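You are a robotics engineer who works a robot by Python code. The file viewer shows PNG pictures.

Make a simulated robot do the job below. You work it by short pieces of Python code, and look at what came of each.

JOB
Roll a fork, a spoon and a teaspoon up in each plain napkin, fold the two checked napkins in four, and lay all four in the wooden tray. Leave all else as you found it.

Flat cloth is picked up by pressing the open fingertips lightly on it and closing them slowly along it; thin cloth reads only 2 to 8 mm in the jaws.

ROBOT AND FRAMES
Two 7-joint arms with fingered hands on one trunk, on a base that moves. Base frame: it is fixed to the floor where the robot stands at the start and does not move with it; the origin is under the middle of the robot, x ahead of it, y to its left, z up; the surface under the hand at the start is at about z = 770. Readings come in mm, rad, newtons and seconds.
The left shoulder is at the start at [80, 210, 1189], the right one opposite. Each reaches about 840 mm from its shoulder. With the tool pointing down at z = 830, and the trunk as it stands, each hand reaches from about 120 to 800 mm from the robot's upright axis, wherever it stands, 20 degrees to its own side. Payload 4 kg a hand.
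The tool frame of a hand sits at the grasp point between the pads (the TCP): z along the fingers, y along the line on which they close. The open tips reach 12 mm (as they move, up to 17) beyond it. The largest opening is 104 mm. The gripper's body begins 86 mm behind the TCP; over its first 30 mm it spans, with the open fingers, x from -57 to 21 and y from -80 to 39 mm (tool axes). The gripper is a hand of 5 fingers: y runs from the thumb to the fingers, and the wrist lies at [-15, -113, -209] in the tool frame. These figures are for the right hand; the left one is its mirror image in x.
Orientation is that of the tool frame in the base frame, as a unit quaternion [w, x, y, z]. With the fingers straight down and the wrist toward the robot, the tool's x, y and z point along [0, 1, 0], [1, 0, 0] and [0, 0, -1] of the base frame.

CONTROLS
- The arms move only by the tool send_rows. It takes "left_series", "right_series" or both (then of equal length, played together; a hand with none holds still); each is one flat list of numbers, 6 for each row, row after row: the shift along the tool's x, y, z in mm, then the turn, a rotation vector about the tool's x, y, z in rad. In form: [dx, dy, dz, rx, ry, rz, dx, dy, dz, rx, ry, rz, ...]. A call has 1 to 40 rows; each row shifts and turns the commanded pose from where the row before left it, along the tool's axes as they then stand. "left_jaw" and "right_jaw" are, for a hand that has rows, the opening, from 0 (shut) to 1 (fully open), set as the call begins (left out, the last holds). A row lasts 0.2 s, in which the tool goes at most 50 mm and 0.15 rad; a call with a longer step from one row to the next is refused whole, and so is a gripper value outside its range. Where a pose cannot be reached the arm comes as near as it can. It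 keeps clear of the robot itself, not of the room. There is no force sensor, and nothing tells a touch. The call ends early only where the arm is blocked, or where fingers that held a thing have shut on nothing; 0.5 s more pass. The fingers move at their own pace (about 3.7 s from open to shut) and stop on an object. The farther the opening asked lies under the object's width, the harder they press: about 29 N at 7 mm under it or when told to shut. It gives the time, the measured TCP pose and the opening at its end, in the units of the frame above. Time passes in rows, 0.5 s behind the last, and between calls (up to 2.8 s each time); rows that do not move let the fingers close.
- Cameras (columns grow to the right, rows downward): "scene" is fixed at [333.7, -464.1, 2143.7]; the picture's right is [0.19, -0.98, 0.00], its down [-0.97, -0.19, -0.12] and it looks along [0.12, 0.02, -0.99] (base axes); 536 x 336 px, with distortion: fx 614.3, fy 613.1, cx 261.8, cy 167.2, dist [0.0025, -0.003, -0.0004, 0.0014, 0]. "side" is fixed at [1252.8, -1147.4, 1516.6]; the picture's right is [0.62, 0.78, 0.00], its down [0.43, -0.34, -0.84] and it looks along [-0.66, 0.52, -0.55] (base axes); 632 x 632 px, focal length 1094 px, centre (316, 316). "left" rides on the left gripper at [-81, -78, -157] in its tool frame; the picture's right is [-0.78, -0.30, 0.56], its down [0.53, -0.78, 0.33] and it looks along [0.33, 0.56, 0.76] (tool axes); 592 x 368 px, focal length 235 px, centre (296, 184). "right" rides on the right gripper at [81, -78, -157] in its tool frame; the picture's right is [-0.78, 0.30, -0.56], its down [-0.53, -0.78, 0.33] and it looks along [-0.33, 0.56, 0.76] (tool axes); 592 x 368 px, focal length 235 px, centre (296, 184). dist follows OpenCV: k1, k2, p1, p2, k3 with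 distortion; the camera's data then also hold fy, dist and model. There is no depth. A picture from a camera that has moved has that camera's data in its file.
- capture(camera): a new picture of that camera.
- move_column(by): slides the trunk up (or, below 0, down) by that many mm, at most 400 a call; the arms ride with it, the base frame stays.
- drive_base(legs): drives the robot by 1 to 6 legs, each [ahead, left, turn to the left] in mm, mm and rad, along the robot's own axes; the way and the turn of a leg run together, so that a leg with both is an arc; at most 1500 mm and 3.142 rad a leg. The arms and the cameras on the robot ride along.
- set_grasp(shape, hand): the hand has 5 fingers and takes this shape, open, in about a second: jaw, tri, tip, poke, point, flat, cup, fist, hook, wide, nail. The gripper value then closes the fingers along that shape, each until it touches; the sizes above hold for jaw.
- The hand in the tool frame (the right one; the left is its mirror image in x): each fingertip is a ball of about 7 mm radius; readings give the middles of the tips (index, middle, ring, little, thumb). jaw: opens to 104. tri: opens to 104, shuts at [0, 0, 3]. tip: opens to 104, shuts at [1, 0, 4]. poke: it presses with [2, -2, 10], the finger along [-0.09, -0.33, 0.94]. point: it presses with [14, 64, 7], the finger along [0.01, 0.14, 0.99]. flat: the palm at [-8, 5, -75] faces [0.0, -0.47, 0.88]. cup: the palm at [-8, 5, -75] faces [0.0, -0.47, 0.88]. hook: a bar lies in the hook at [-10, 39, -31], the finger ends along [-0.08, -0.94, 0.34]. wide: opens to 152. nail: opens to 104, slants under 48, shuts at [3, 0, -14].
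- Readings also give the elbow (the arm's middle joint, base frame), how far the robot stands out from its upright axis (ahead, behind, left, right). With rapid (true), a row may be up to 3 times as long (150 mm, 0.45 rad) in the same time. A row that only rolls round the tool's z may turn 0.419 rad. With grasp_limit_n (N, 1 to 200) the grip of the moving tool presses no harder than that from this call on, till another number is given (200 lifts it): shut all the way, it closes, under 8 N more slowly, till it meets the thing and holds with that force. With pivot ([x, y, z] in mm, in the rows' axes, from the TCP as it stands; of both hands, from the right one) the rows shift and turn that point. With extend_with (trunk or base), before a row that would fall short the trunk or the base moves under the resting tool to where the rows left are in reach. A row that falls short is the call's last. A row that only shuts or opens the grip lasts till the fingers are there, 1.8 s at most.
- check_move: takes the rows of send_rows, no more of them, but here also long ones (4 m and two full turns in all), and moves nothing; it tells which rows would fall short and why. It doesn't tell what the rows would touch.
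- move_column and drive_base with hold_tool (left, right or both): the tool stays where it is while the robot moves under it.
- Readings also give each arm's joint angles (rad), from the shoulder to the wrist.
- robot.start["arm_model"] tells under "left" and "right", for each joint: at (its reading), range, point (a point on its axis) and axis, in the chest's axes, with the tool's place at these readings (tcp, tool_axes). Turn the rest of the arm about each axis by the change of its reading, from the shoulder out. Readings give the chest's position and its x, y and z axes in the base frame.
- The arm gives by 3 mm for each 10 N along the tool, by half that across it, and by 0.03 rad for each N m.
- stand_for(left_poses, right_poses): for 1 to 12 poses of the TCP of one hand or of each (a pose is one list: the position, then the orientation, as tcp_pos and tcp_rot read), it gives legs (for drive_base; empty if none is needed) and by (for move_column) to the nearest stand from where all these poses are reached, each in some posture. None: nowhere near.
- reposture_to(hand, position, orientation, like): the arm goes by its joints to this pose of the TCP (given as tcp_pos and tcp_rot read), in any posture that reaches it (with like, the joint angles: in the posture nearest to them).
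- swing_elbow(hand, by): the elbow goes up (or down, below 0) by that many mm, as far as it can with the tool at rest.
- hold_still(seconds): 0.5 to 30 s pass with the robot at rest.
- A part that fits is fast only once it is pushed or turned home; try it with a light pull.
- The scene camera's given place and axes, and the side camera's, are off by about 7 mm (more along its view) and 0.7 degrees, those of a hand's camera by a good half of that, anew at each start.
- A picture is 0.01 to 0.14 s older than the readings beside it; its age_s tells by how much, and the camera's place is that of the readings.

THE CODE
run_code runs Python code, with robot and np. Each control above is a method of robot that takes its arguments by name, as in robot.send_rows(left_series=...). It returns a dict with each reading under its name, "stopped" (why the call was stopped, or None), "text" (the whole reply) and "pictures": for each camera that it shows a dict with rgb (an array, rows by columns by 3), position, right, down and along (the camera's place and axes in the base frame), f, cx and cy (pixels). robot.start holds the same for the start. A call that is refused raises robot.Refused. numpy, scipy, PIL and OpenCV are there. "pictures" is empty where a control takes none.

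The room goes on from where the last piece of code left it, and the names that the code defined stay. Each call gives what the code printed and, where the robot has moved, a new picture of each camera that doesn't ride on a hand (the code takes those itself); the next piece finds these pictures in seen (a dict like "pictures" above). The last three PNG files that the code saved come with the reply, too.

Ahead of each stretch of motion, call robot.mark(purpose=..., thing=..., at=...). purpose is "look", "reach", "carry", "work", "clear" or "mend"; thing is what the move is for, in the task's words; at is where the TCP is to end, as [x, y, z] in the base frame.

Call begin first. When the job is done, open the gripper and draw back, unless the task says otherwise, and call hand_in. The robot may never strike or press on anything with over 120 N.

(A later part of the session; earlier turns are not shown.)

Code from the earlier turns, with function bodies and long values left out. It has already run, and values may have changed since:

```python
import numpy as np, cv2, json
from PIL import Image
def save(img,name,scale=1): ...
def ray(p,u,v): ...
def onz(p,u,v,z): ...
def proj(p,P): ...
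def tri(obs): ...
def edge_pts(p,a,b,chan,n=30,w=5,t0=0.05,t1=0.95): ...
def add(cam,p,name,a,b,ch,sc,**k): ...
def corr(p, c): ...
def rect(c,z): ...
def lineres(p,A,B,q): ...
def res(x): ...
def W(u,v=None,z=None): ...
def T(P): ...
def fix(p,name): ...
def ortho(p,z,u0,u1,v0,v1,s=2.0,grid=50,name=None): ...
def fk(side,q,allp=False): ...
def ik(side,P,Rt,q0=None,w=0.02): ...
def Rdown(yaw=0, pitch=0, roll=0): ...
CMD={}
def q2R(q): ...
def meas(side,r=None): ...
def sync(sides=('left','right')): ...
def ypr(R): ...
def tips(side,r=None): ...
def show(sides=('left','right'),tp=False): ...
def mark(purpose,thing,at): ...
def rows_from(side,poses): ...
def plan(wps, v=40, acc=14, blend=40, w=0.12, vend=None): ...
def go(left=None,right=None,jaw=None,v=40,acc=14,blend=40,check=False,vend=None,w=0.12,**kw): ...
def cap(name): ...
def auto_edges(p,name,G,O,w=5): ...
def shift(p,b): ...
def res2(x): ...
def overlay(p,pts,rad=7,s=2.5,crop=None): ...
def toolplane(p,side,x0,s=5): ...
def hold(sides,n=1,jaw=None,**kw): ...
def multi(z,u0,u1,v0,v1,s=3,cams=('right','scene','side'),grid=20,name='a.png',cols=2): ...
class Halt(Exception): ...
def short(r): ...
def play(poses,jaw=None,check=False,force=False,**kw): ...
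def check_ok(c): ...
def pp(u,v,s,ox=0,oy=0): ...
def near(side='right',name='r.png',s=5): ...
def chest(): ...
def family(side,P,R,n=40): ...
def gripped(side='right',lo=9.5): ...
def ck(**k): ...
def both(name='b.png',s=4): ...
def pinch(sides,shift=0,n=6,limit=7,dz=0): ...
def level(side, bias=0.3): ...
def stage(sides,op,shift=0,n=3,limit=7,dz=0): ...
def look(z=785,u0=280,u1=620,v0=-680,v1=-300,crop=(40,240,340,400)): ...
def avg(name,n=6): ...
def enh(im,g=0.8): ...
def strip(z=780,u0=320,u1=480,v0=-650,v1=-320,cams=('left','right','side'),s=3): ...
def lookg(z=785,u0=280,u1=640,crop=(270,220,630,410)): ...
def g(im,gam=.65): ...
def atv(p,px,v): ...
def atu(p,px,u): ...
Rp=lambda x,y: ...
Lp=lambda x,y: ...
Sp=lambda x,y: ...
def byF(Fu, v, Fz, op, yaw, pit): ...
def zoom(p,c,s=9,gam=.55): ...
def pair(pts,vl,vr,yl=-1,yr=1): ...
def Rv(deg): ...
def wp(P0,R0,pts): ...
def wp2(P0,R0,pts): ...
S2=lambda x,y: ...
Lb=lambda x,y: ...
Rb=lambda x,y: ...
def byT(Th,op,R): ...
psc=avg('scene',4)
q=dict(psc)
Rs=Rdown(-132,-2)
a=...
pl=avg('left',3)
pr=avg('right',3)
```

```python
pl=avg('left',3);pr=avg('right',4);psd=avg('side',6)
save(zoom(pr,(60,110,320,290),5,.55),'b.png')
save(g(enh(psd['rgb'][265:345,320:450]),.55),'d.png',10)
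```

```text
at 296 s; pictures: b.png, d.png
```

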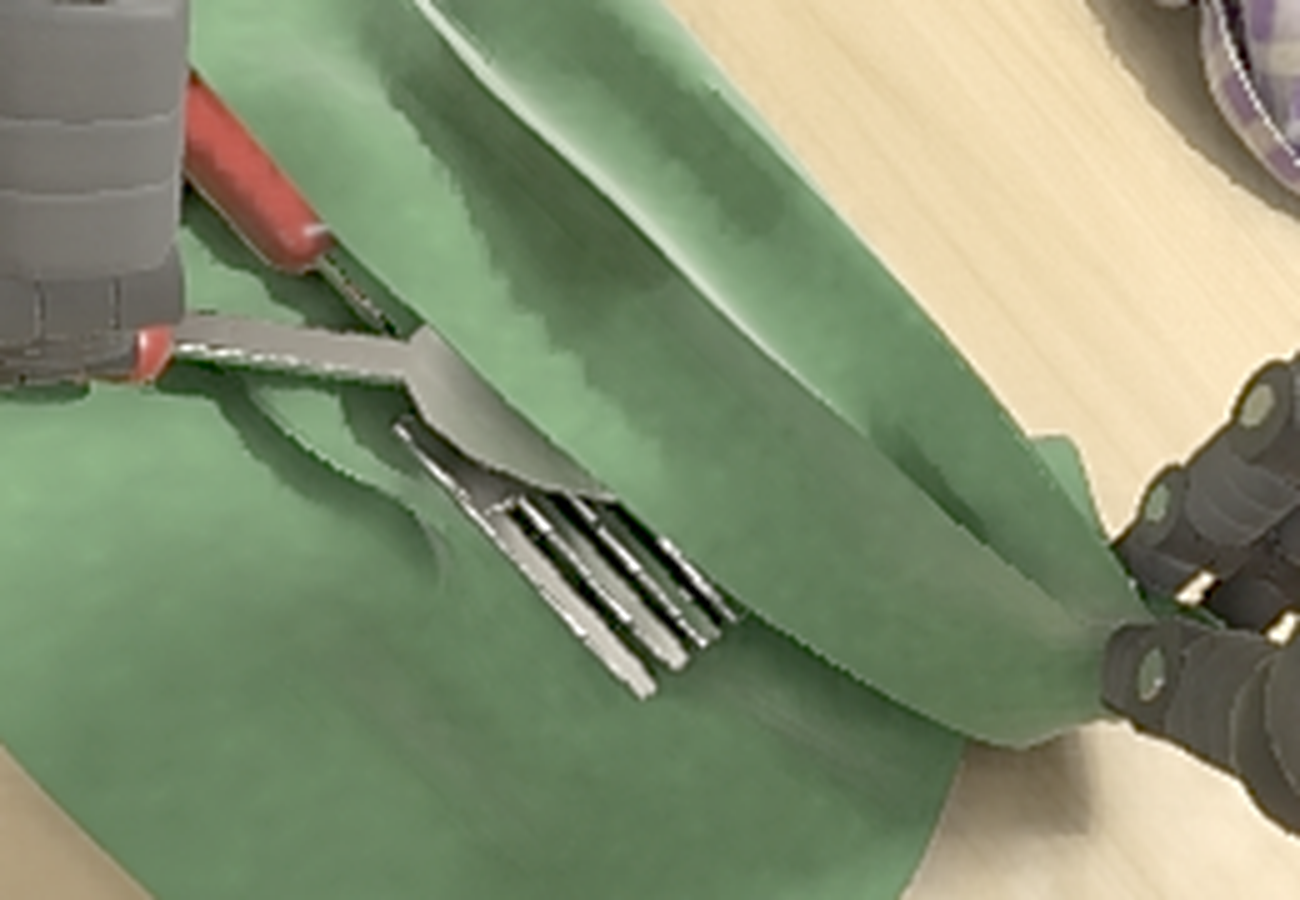

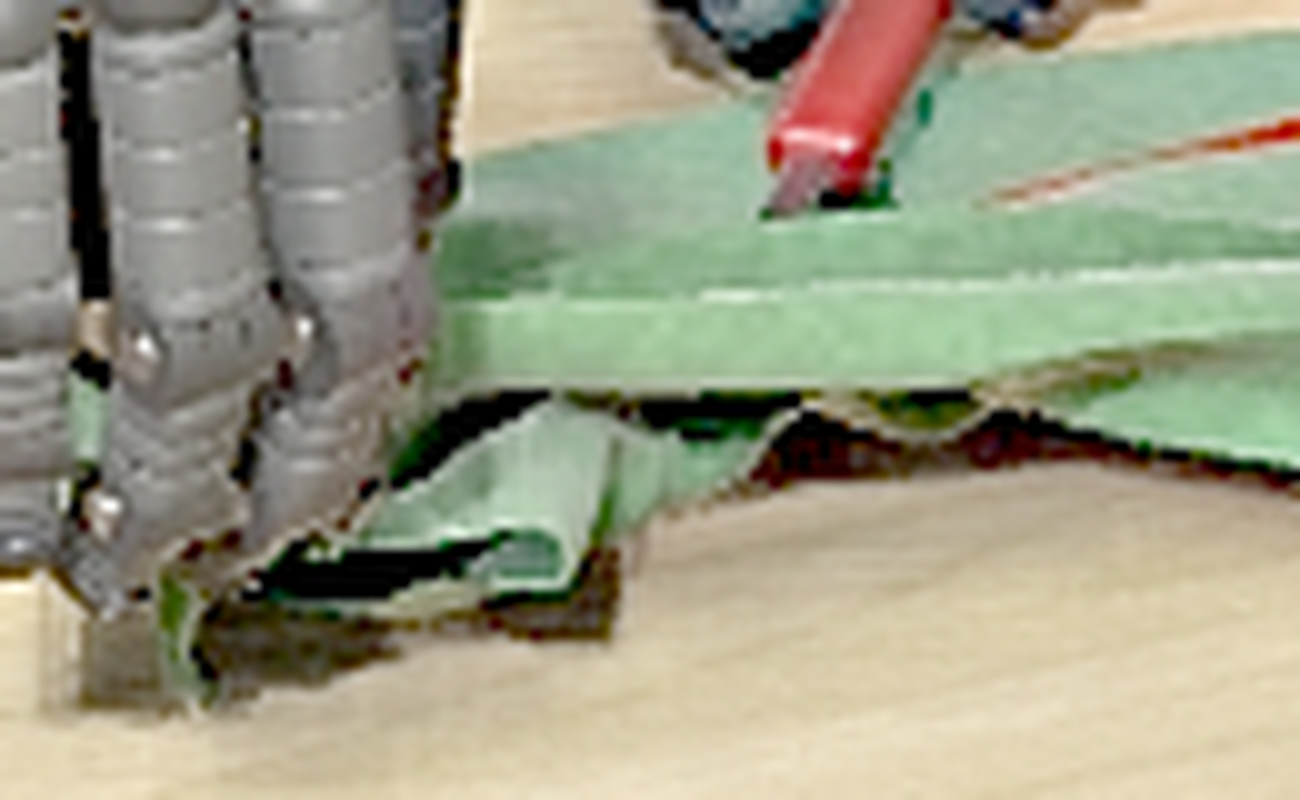

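```python
mark('mend','spoon',(357,-131,790))
go(left=[((357,-131.5,790),None)],right=[((524,-318,806),None)],v=5,acc=3,vend=3)
show(['left','right'],False)
lookg(u0=280,u1=560,crop=(260,200,600,370))
```

```text
t 298.2 stopped None chest [  23. -320. 1189.]
  left [ 356.4 -131.1  789.2] [-131.8   -0.9    0.2] err [-0.6  0.4 -0.8] [0.2 0.1 0.2] open 12.7 q [ 1.08  0.8  -1.54  1.56  1.44 -1.74 -1.78]
  right [ 524.5 -318.6  805.8] [ 24.3 -12.    0.1] err [ 0.5 -0.6 -0.2] [0.3 0.  0.1] open 0.0 q [-0.12  0.18 -0.36  1.66  0.   -0.98  0.08]
at 298 s; pictures: scene, side, a.png, d.png, b.png
```

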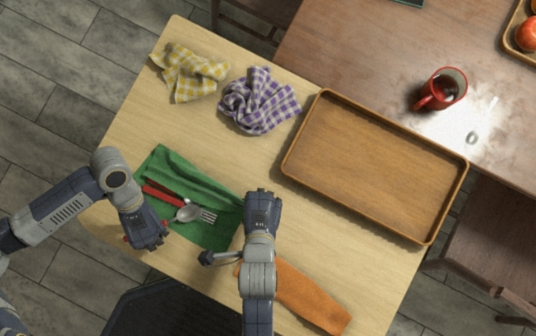

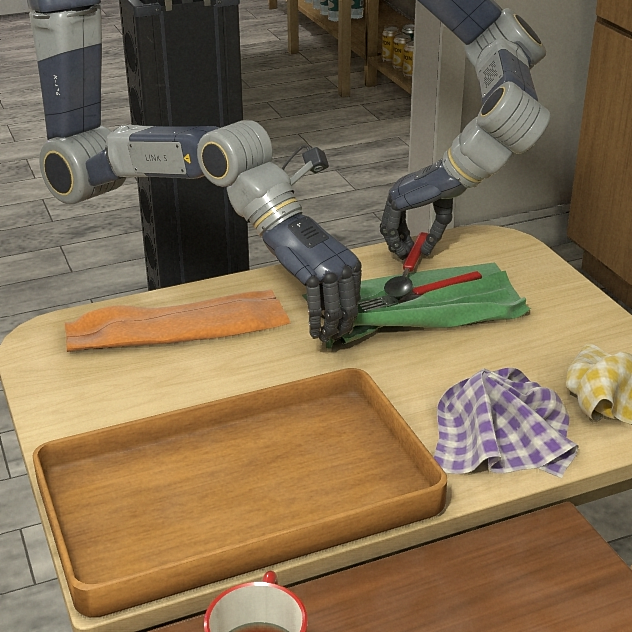

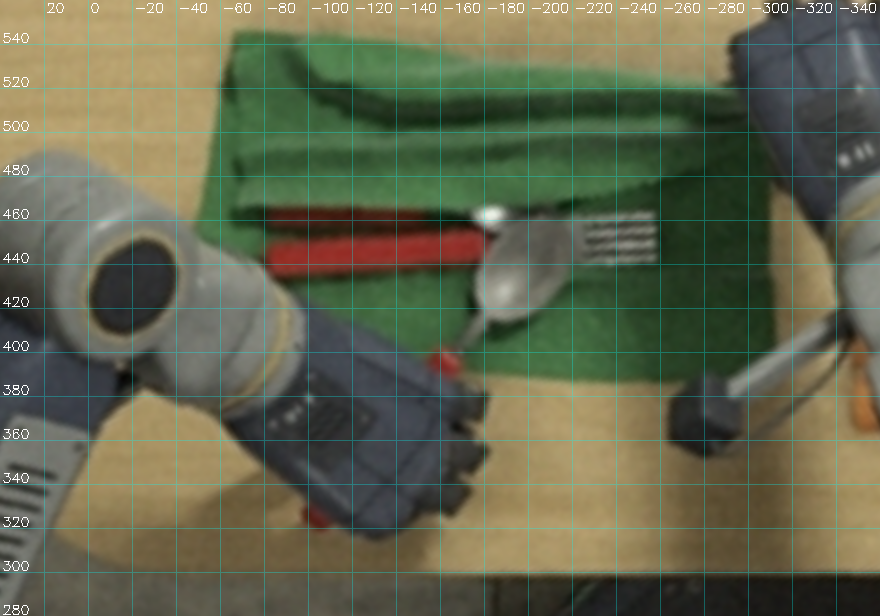

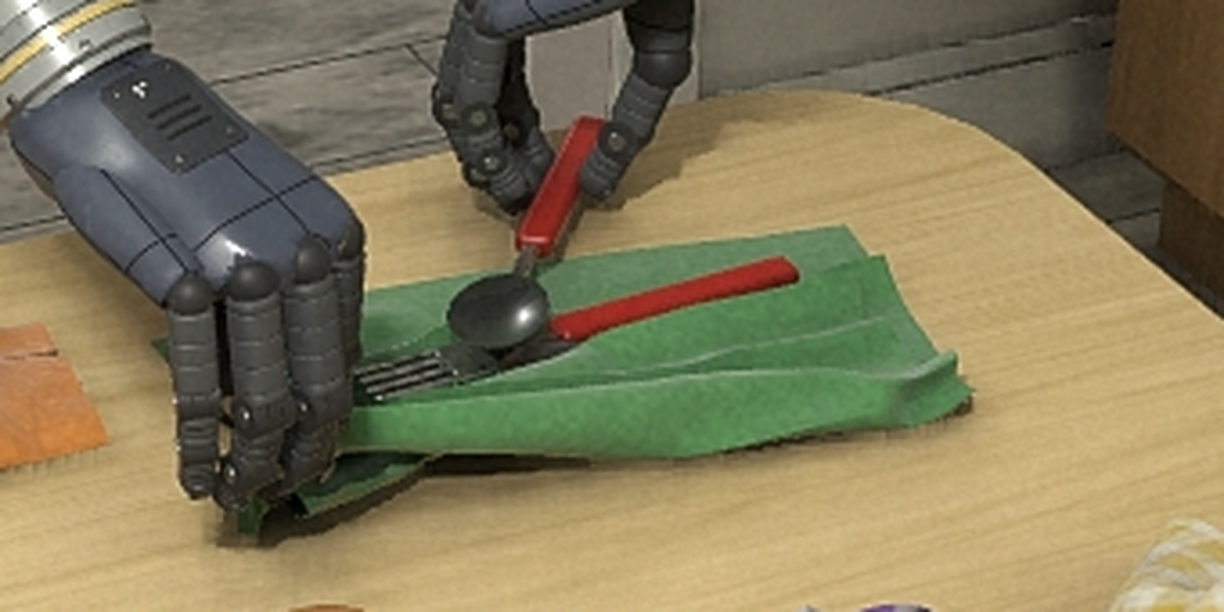

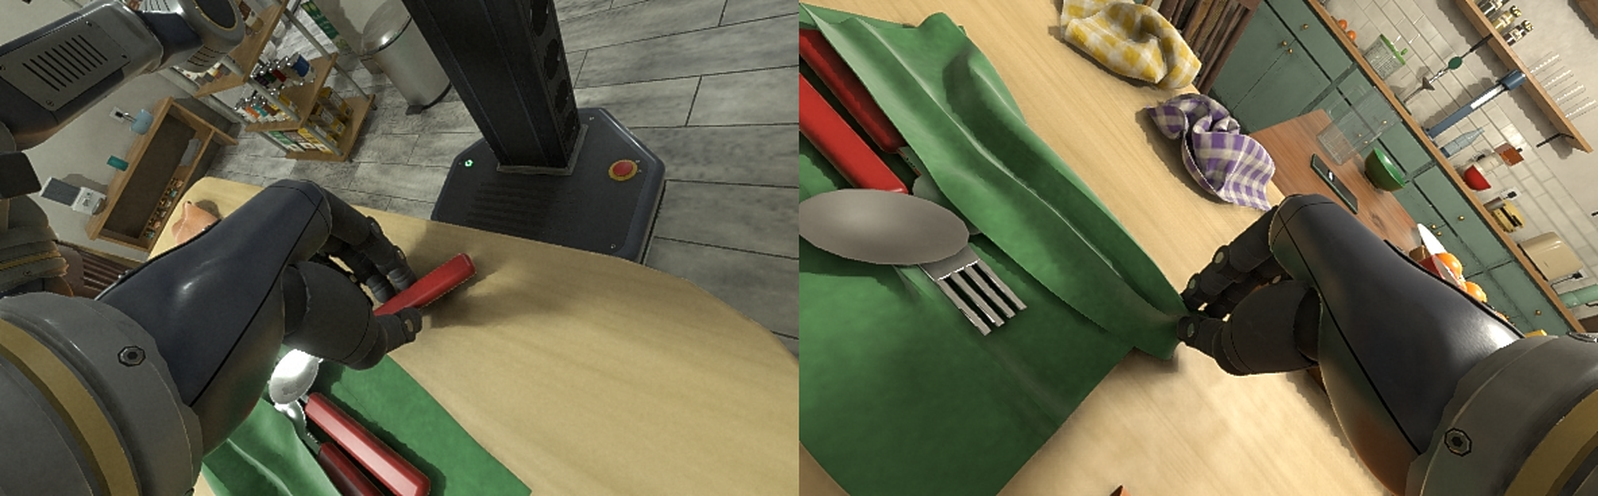

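```python
mark('mend','spoon',(428,-140,790))
a=dict(left=[((372,-133,806),Rdown(-146,1)),((415,-139,808),Rdown(-174,6)),((427,-140,799),Rdown(-178,7)),((427.5,-140,790),None)])
print(ck(**a,v=14,acc=5,blend=12,w=0.1,vend=3))
go(**a,v=14,acc=5,blend=12,w=0.1,vend=3)
show(['left'],True)
save(np.hstack([cap('left')['rgb'],cap('right')['rgb']]),'b.png',1.35)
save(cap('side')['rgb'][220:360,290:560],'d.png',4.5)
```

```text
(12, ['every row is in reach'])
t 300.9 stopped None chest [  23. -320. 1189.]
  left [ 427.2 -139.4  790.2] [-177.8    7.5   -0.3] err [-0.3  0.6  0.2] [ 0.2  0.5 -0.3] open 12.0 q [ 0.61  1.1  -1.63  1.32  1.48 -1.78 -2.35]
    tool tips [[-6.3, 12.5, 3.9], [11.4, 11.8, 3.7], [27.1, 10.7, 0.2], [43.2, 10.7, -11.3], [-0.5, -13.0, 3.0]]
    tips [[415.1, -133.5, 784.7], [416.4, -151.2, 784.9], [417.7, -166.8, 788.5], [416.8, -183.0, 799.8], [440.5, -138.3, 788.9]]
at 301 s; pictures: scene, side, b.png, d.png
```

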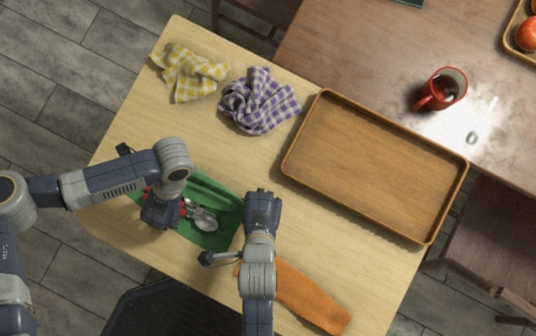

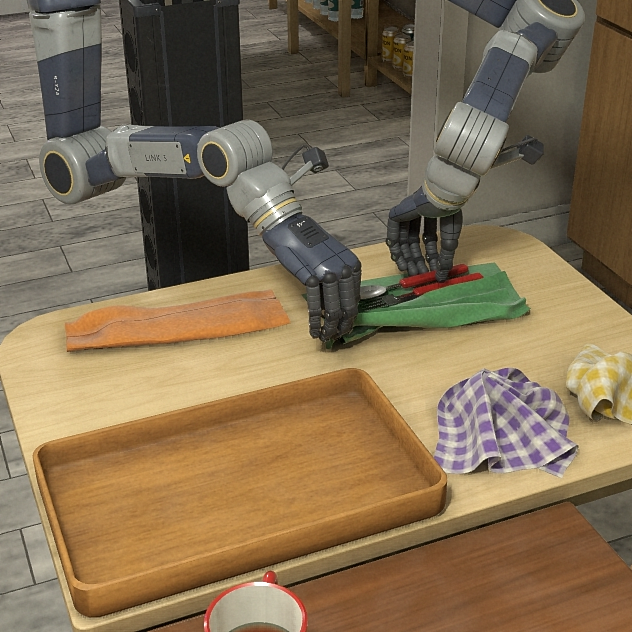

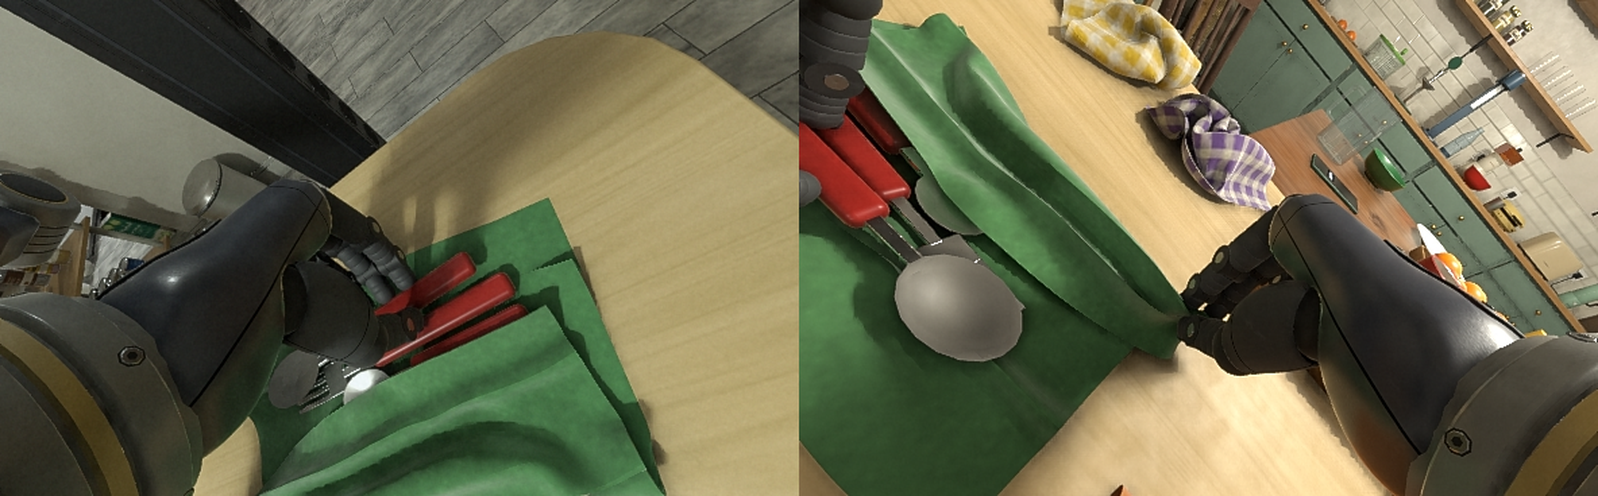

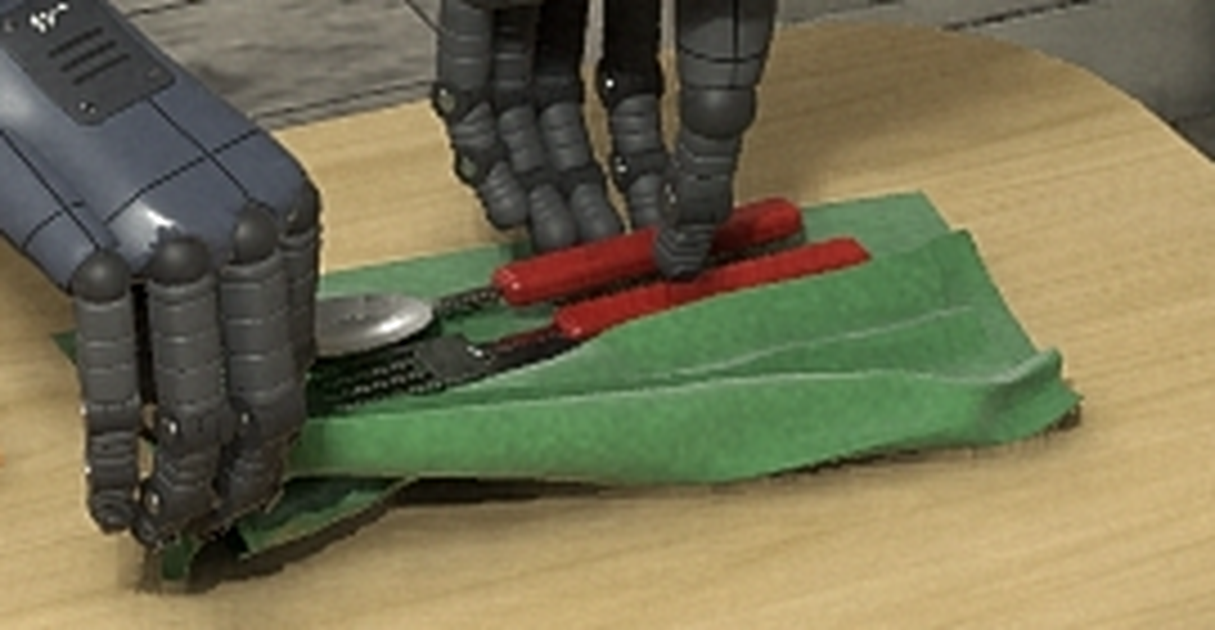

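```python
mark('mend','green napkin',(470,-70,840))
hold(['left'],2,jaw={'left':27})
a=dict(left=[((428,-138,825),Rdown(-172,3)),((440,-95,850),Rdown(-95,-4)),((455,-68,842),Rdown(-20,-12))])
print(ck(**a,v=25,acc=8,blend=18,w=0.145,vend=8))
go(**a,v=25,acc=8,blend=18,w=0.145,vend=8)
show(['left','right'],False)
pl=avg('left',4);pr=avg('right',3);psd=avg('side',5);psc=avg('scene',4)
save(np.hstack([pl['rgb'],pr['rgb']]),'b.png',1.35)
q=dict(psc);q['rgb']=enh(psc['rgb']);ortho(q,782,370,560,-340,-20,3.6,grid=20,name='a.png')
save(g(enh(psd['rgb'][245:355,300:550]),.8),'d.png',5.5)
```

```text
(22, ['every row is in reach'])
t 307.4 stopped None chest [  22. -320. 1189.]
  left [454.1 -67.7 841.4] [-20.  -12.2   0.1] err [-0.9  0.3 -0.6] [ 0.  -0.2  0.1] open 28.6 q [ 1.84  0.68 -1.85  2.    0.79 -0.89 -0.18]
  right [ 524.4 -318.3  805.8] [ 24.3 -12.    0.1] err [ 0.4 -0.3 -0.2] [0.3 0.  0.1] open 0.0 q [-0.12  0.18 -0.36  1.66  0.   -0.98  0.08]
at 307 s; pictures: scene, side, b.png, a.png, d.png
```

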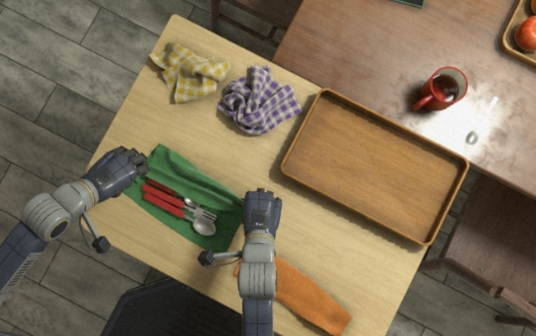

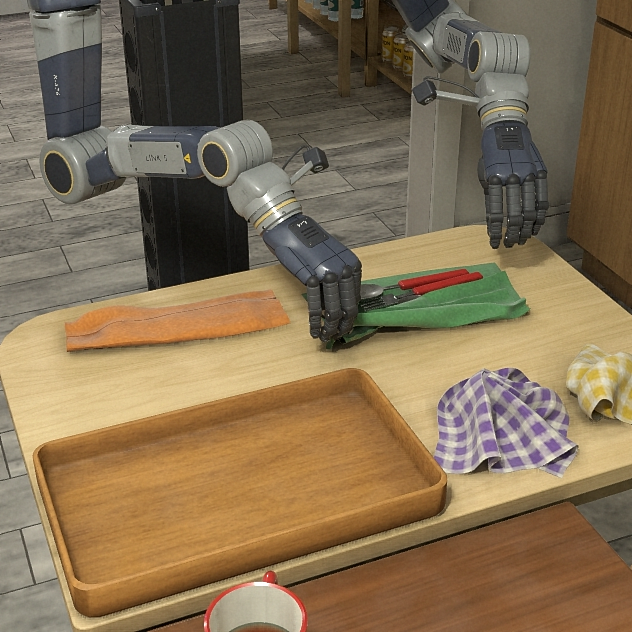

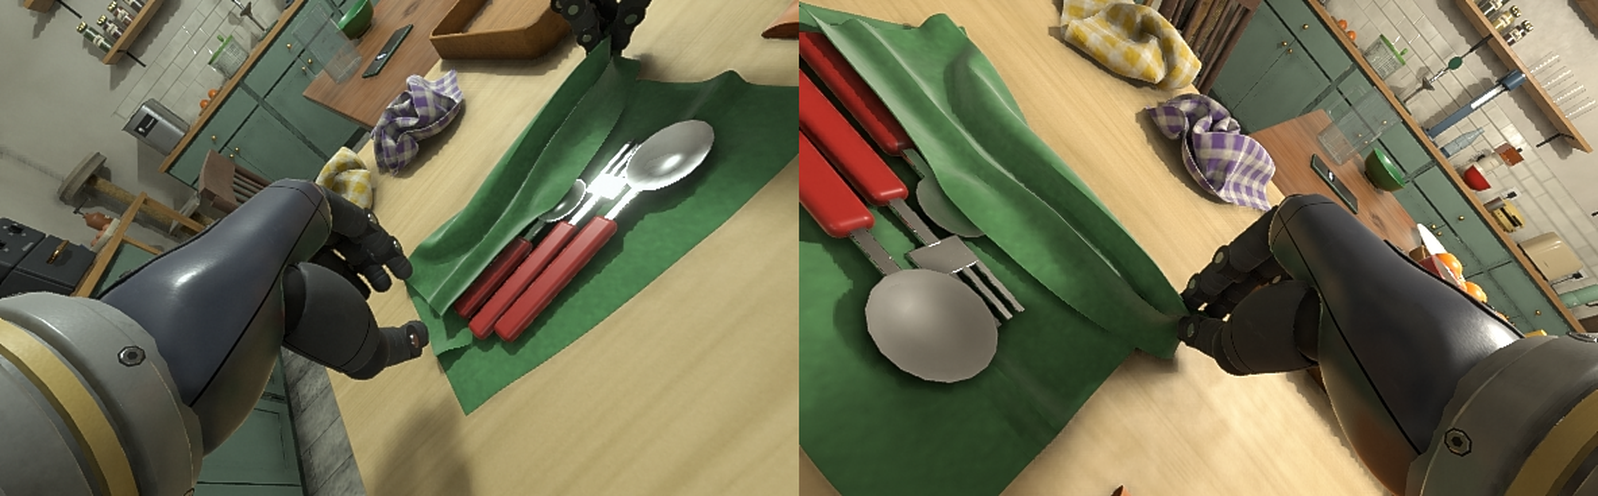

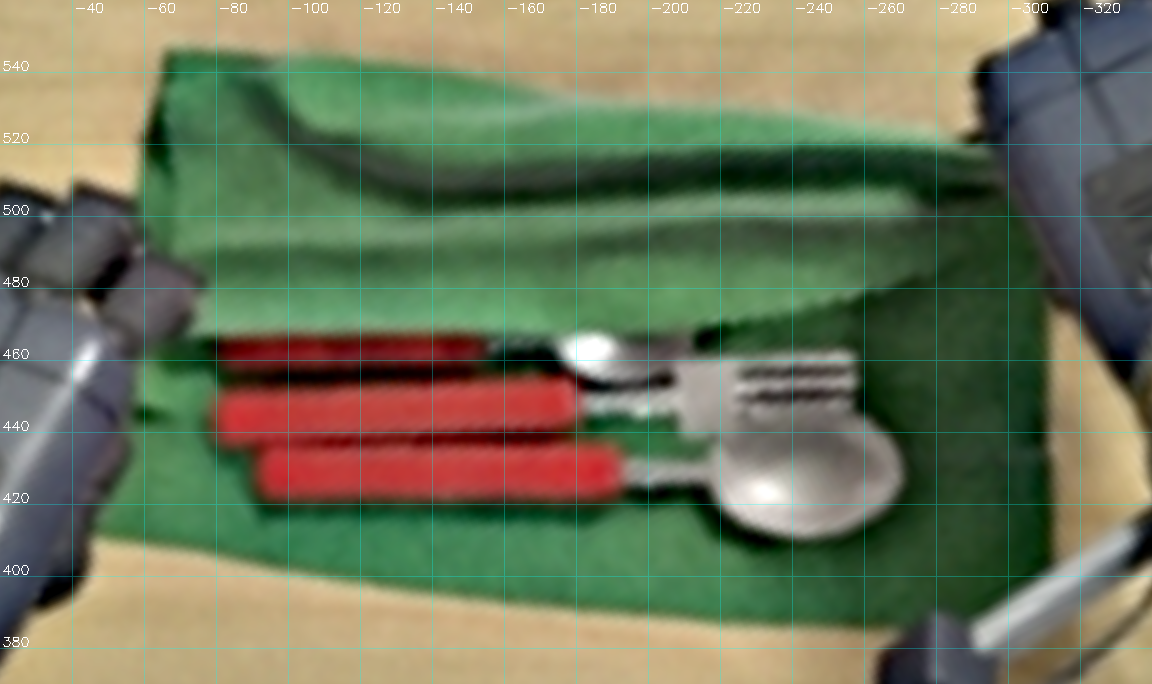

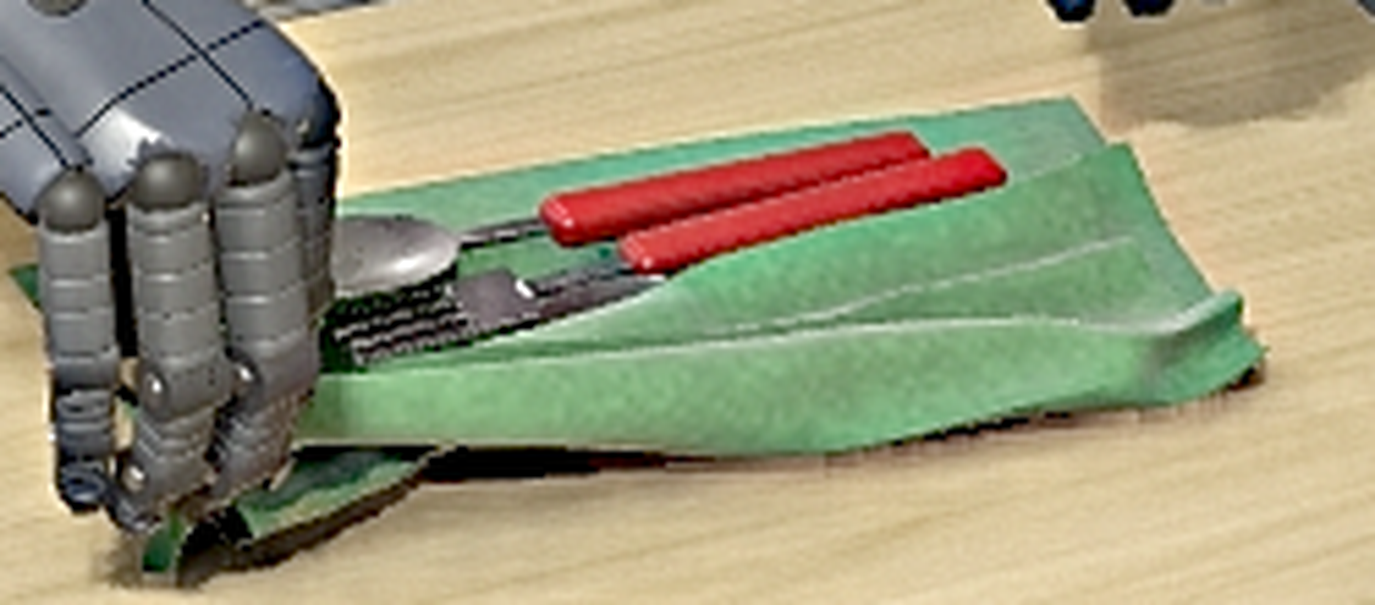

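```python
save(zoom(pl,(285,170,400,320),8,.6),'b.png')
X,e=tri([(pl,441/1.35,317/1.35),(psd,*pp(1128,143,5.5,300,245))]);print('A corner',T(X).round(1),e)
X,e=tri([(pl,467/1.35,414/1.35),(psd,*pp(1073,99,5.5,300,245))]);print('B corner',T(X).round(1),e)
print(tips('left'))
```

```text
A corner [467.8 -65.6 790.7] [7.1, 7.1]
B corner [412.1 -39.8 770. ] [1.1, 1.1]
[[470.854 -80.503 840.922]
 [477.407 -64.798 841.542]
 [483.07  -49.525 846.308]
 [487.322 -34.818 857.273]
 [434.76  -60.347 833.776]]
at 307 s; pictures: b.png
```

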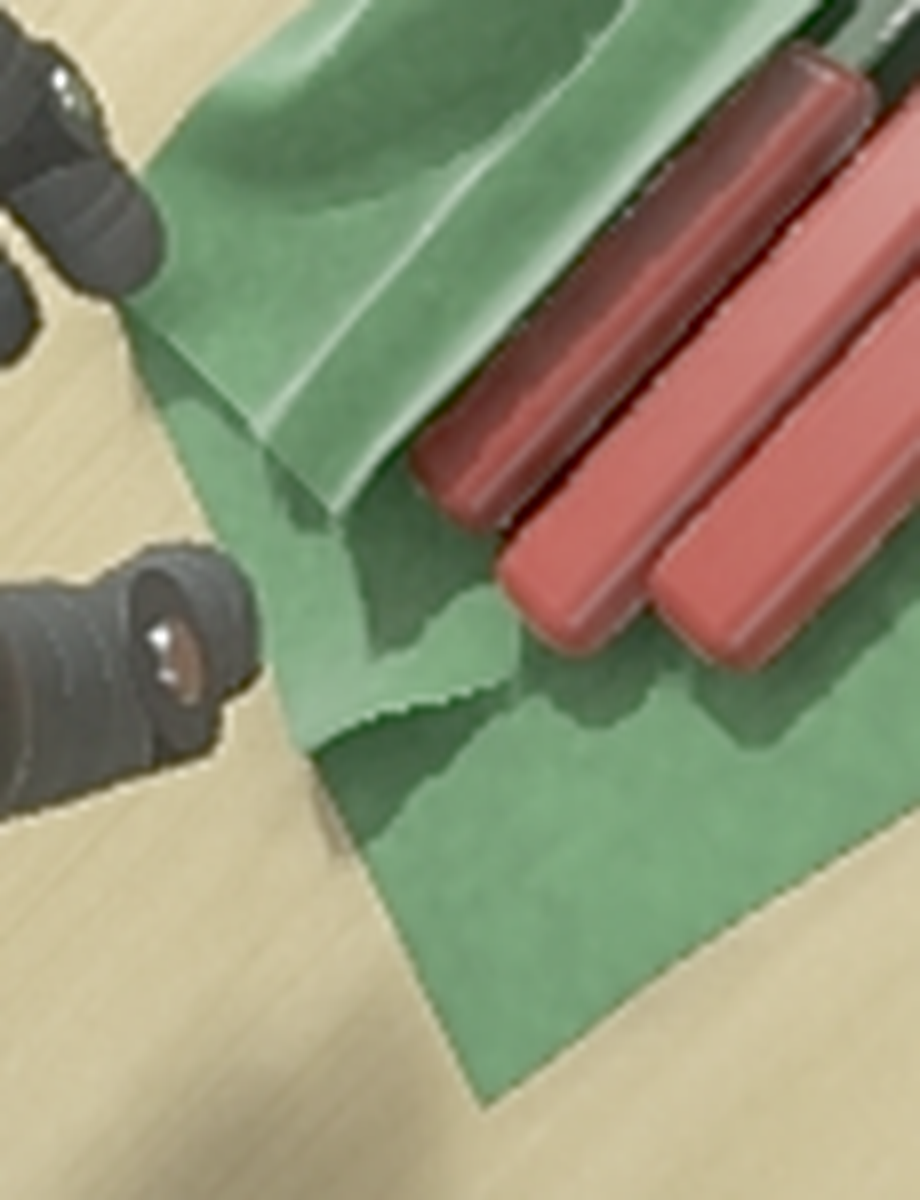

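```python
mark('mend','green napkin',(479,-82,796))
Rc=Rdown(-30,-18)
go(left=[((474,-78,818),Rc),((479,-82,796),Rc)],jaw={'left':36},v=10,acc=4,blend=10,w=0.08,vend=3)
near('left','a.png')
stage(['left'],0,shift=0,n=7,limit=7)
show(['left'],True)
near('left','b.png')
```

```text
t 313.0 stopped None chest [  22. -320. 1189.]
  left [478.2 -80.7 795.2] [-29.9 -17.9   0.1] err [-0.8  1.3 -0.8] [0.1 0.1 0.1] open 0.0 q [ 1.68  0.85 -1.97  1.76  1.18 -0.49 -0.49]
    tool tips [[-5.7, 2.8, 3.3], [10.7, 0.7, 3.1], [26.8, 0.4, 0.2], [42.5, 1.6, -12.1], [1.5, -3.9, 2.6]]
    tips [[478.6, -87.4, 792.9], [485.0, -72.2, 792.5], [492.0, -57.6, 795.2], [497.5, -42.7, 807.3], [476.5, -77.9, 791.5]]
at 313 s; pictures: scene, side, a.png, b.png
```

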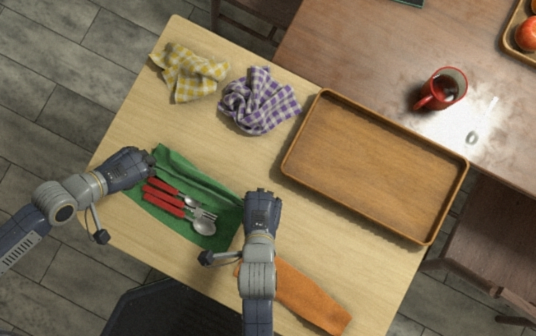

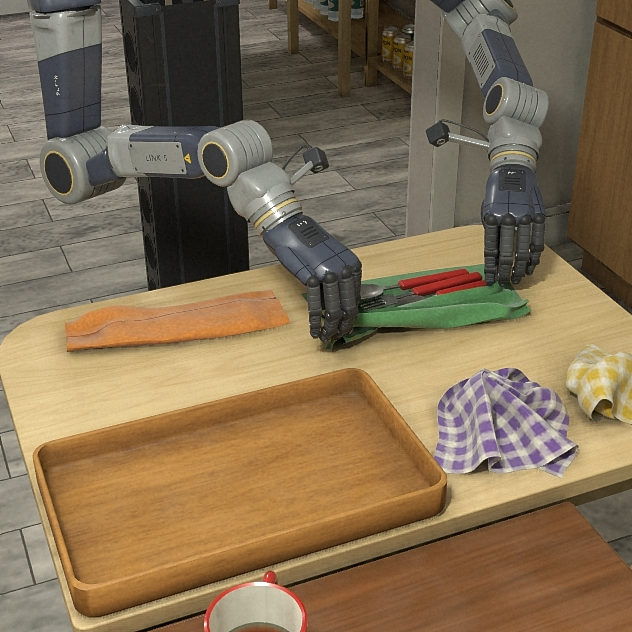

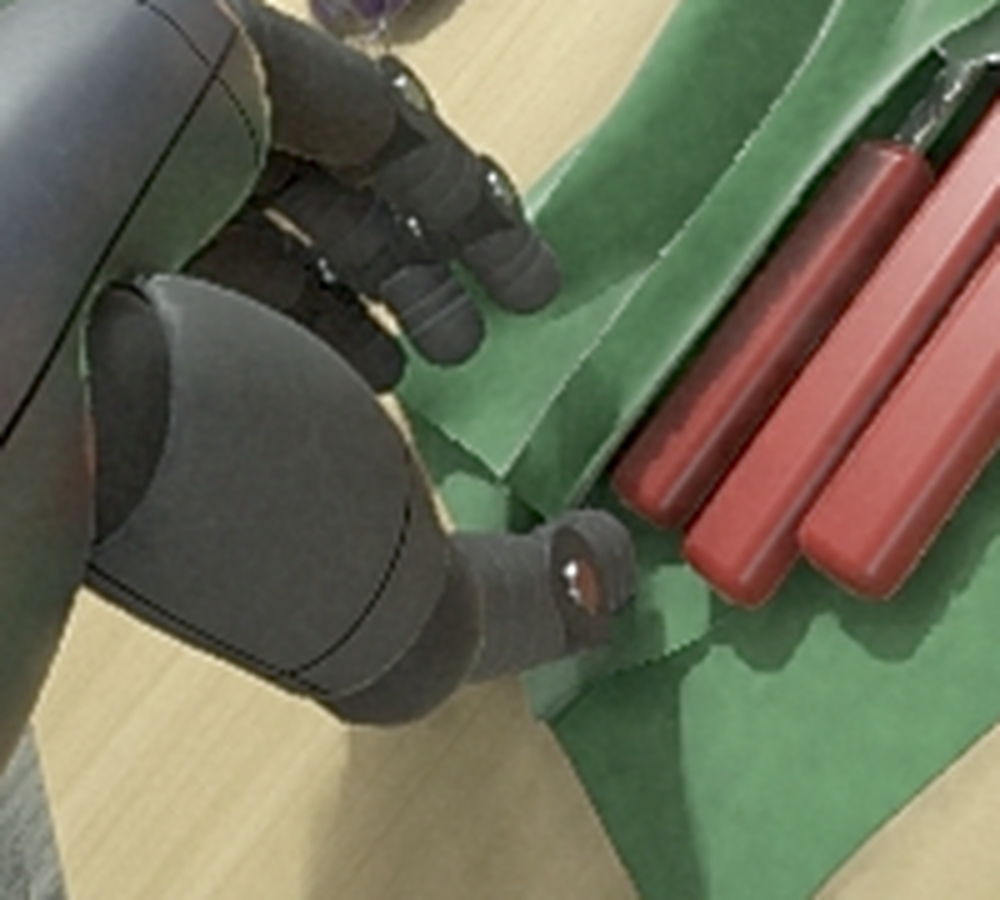

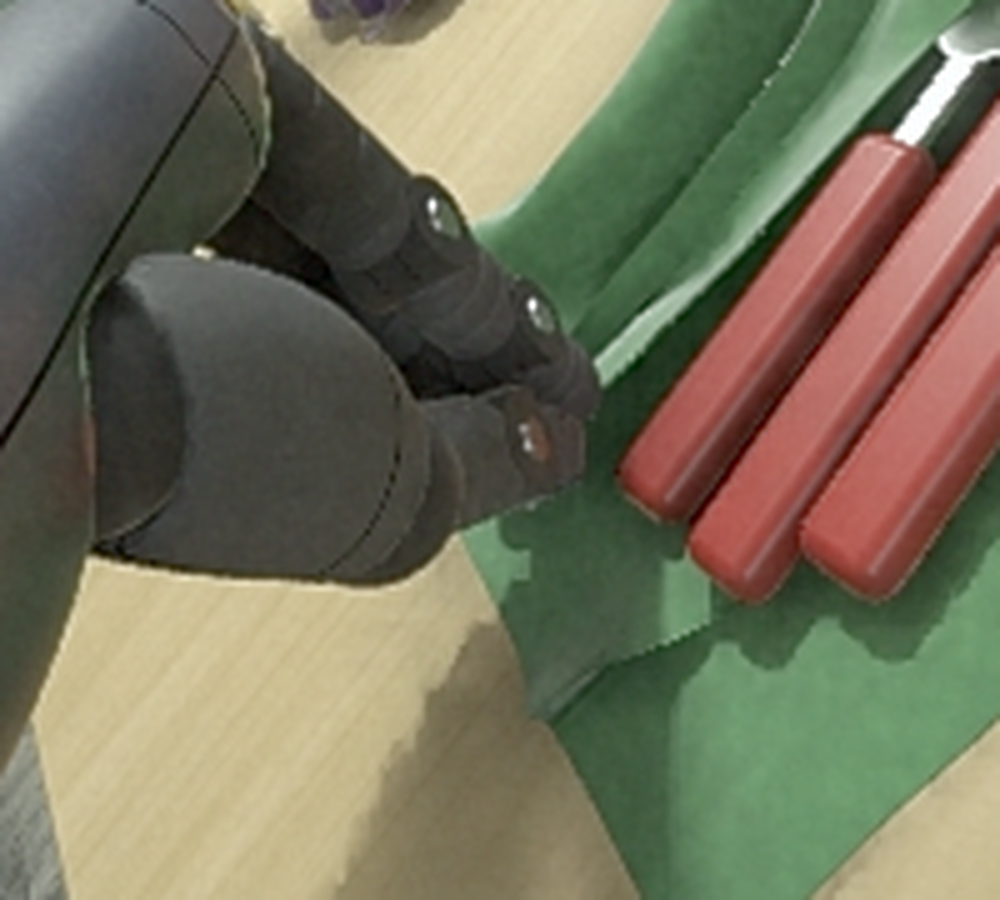

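```python
mark('mend','green napkin',(445,-195,820))
go(left=[((468,-78,812),Rdown(-24,-20)),((446,-74,815),Rdown(-14,-22))],right=[((495,-314,835),Rdown(18,-16)),((440,-308,836),Rdown(10,-22))],v=12,acc=4,blend=18,w=0.07,vend=4)
show(['left','right'],False)
lookg(u0=280,u1=560,crop=(260,200,600,370))
```

```text
t 315.5 stopped None chest [  21. -320. 1189.]
  left [445.2 -73.3 814.9] [-14.1 -22.2   0.2] err [-0.8  0.7 -0.1] [-0.1 -0.2  0.2] open 0.0 q [ 1.86  0.95 -2.26  1.98  0.14 -0.35  0.64]
  right [ 440.1 -308.1  836.1] [ 10.2 -22.    0.3] err [ 0.1 -0.1  0.1] [0.2 0.  0.3] open 0.0 q [-0.28 -0.12 -0.5   1.93 -0.66 -0.97  0.7 ]
at 316 s; pictures: scene, side, a.png, d.png, b.png
```

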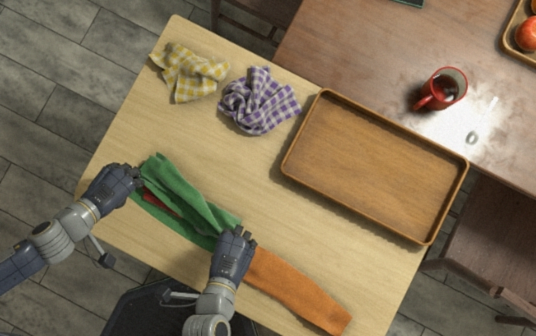

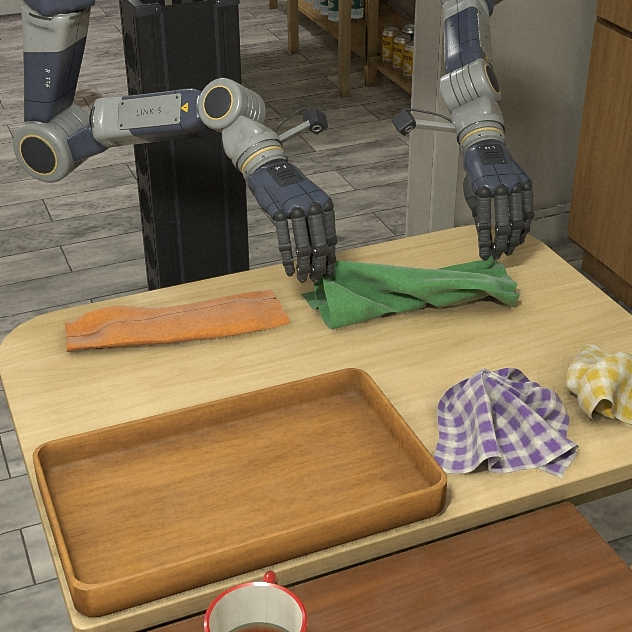

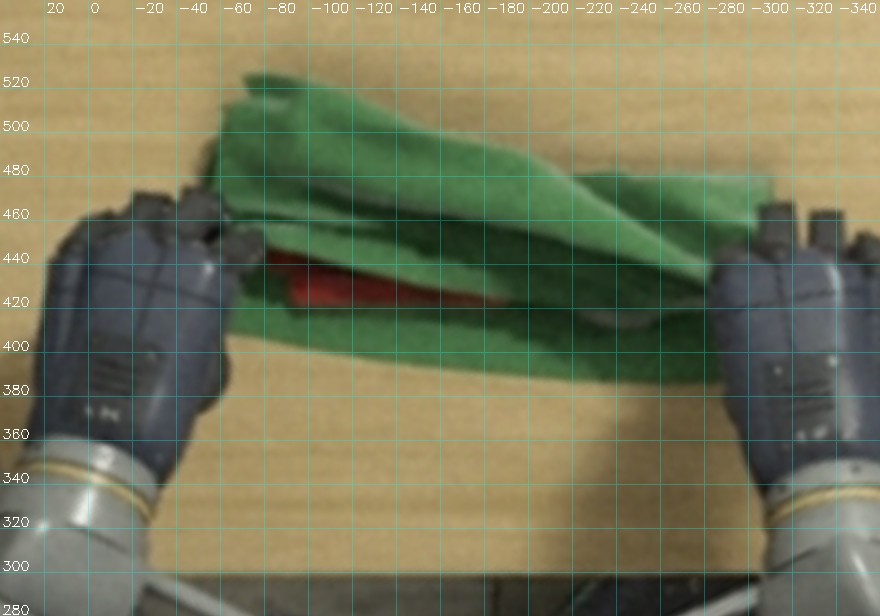

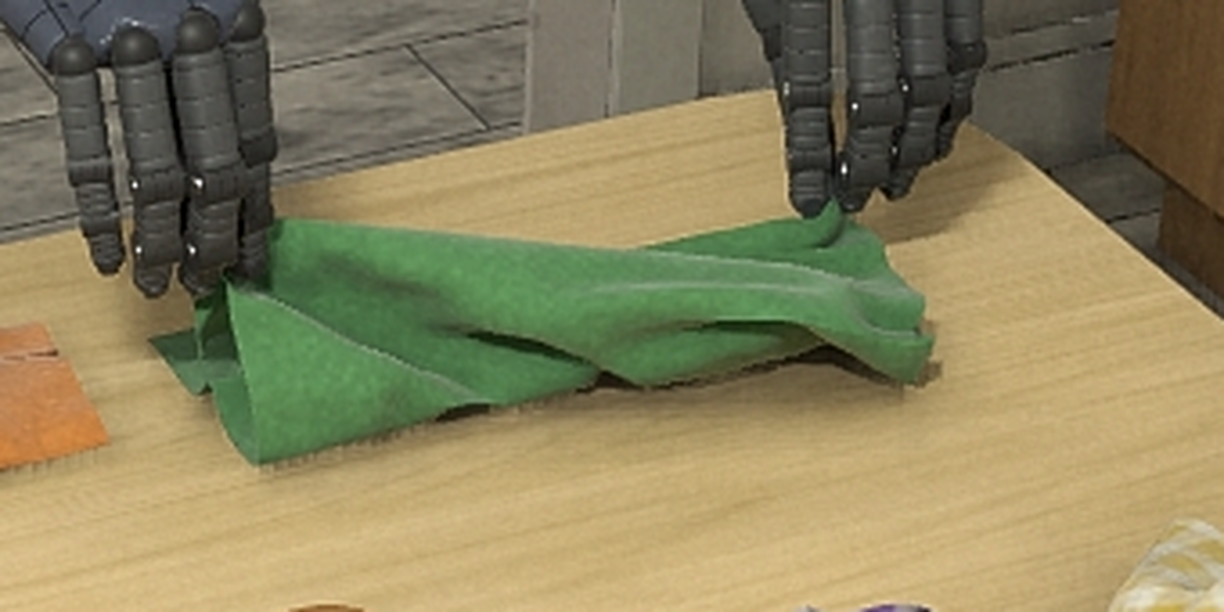

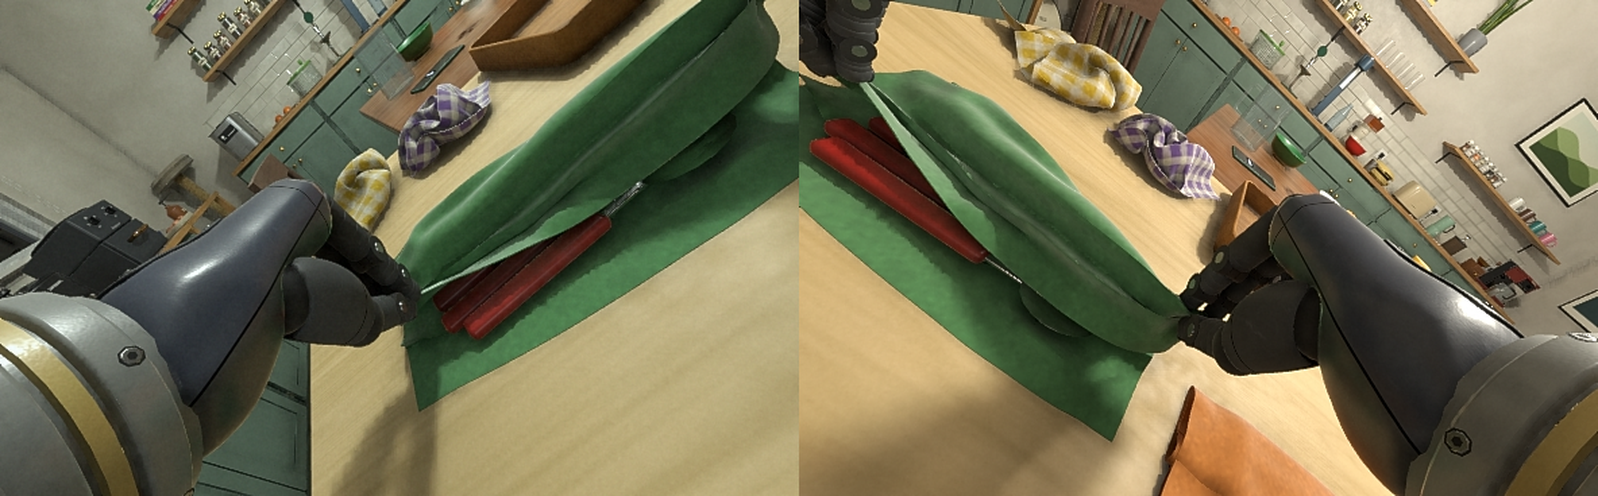

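```python
mark('mend','green napkin',(455,-190,802))
go(left=[((443,-73,806),Rdown(-10,-20)),((441,-73,800),Rdown(-8,-18))],right=[((458,-306,822),Rdown(7,-20)),((470,-304,803),Rdown(4,-16))],v=8,acc=4,blend=10,w=0.06,vend=3)
ps={}
for s in ('left','right'):
    P0,R_=CMD[s];ps[s]=[(P0+np.array([-6*f,0,5*f]),R_) for f in np.arange(1,6)/5]
play(ps,jaw={'left':46,'right':46})
mark('reach','green napkin',(415,-180,822))
go(left=[((420,-68,826),Rdown(-2,-6))],right=[((430,-298,832),Rdown(2,-6))],v=10,acc=4,vend=4,w=0.08)
show(['left','right'],False)
lookg(u0=280,u1=560,crop=(260,200,600,370))
```

```text
t 320.7 stopped None chest [  22. -320. 1189.]
  left [419.  -66.8 825.1] [-2.1 -6.2  0.2] err [-1.   1.2 -0.9] [-0.1 -0.2  0.2] open 44.2 q [ 1.55  1.17 -2.18  2.13  0.21 -0.85  1.08]
  right [ 430.  -298.3  831.5] [ 2.1 -6.   0.3] err [-0.  -0.3 -0.5] [0.1 0.  0.3] open 44.8 q [-0.34  0.15 -0.53  1.86 -0.47 -1.46  0.78]
at 321 s; pictures: scene, side, a.png, d.png, b.png
```

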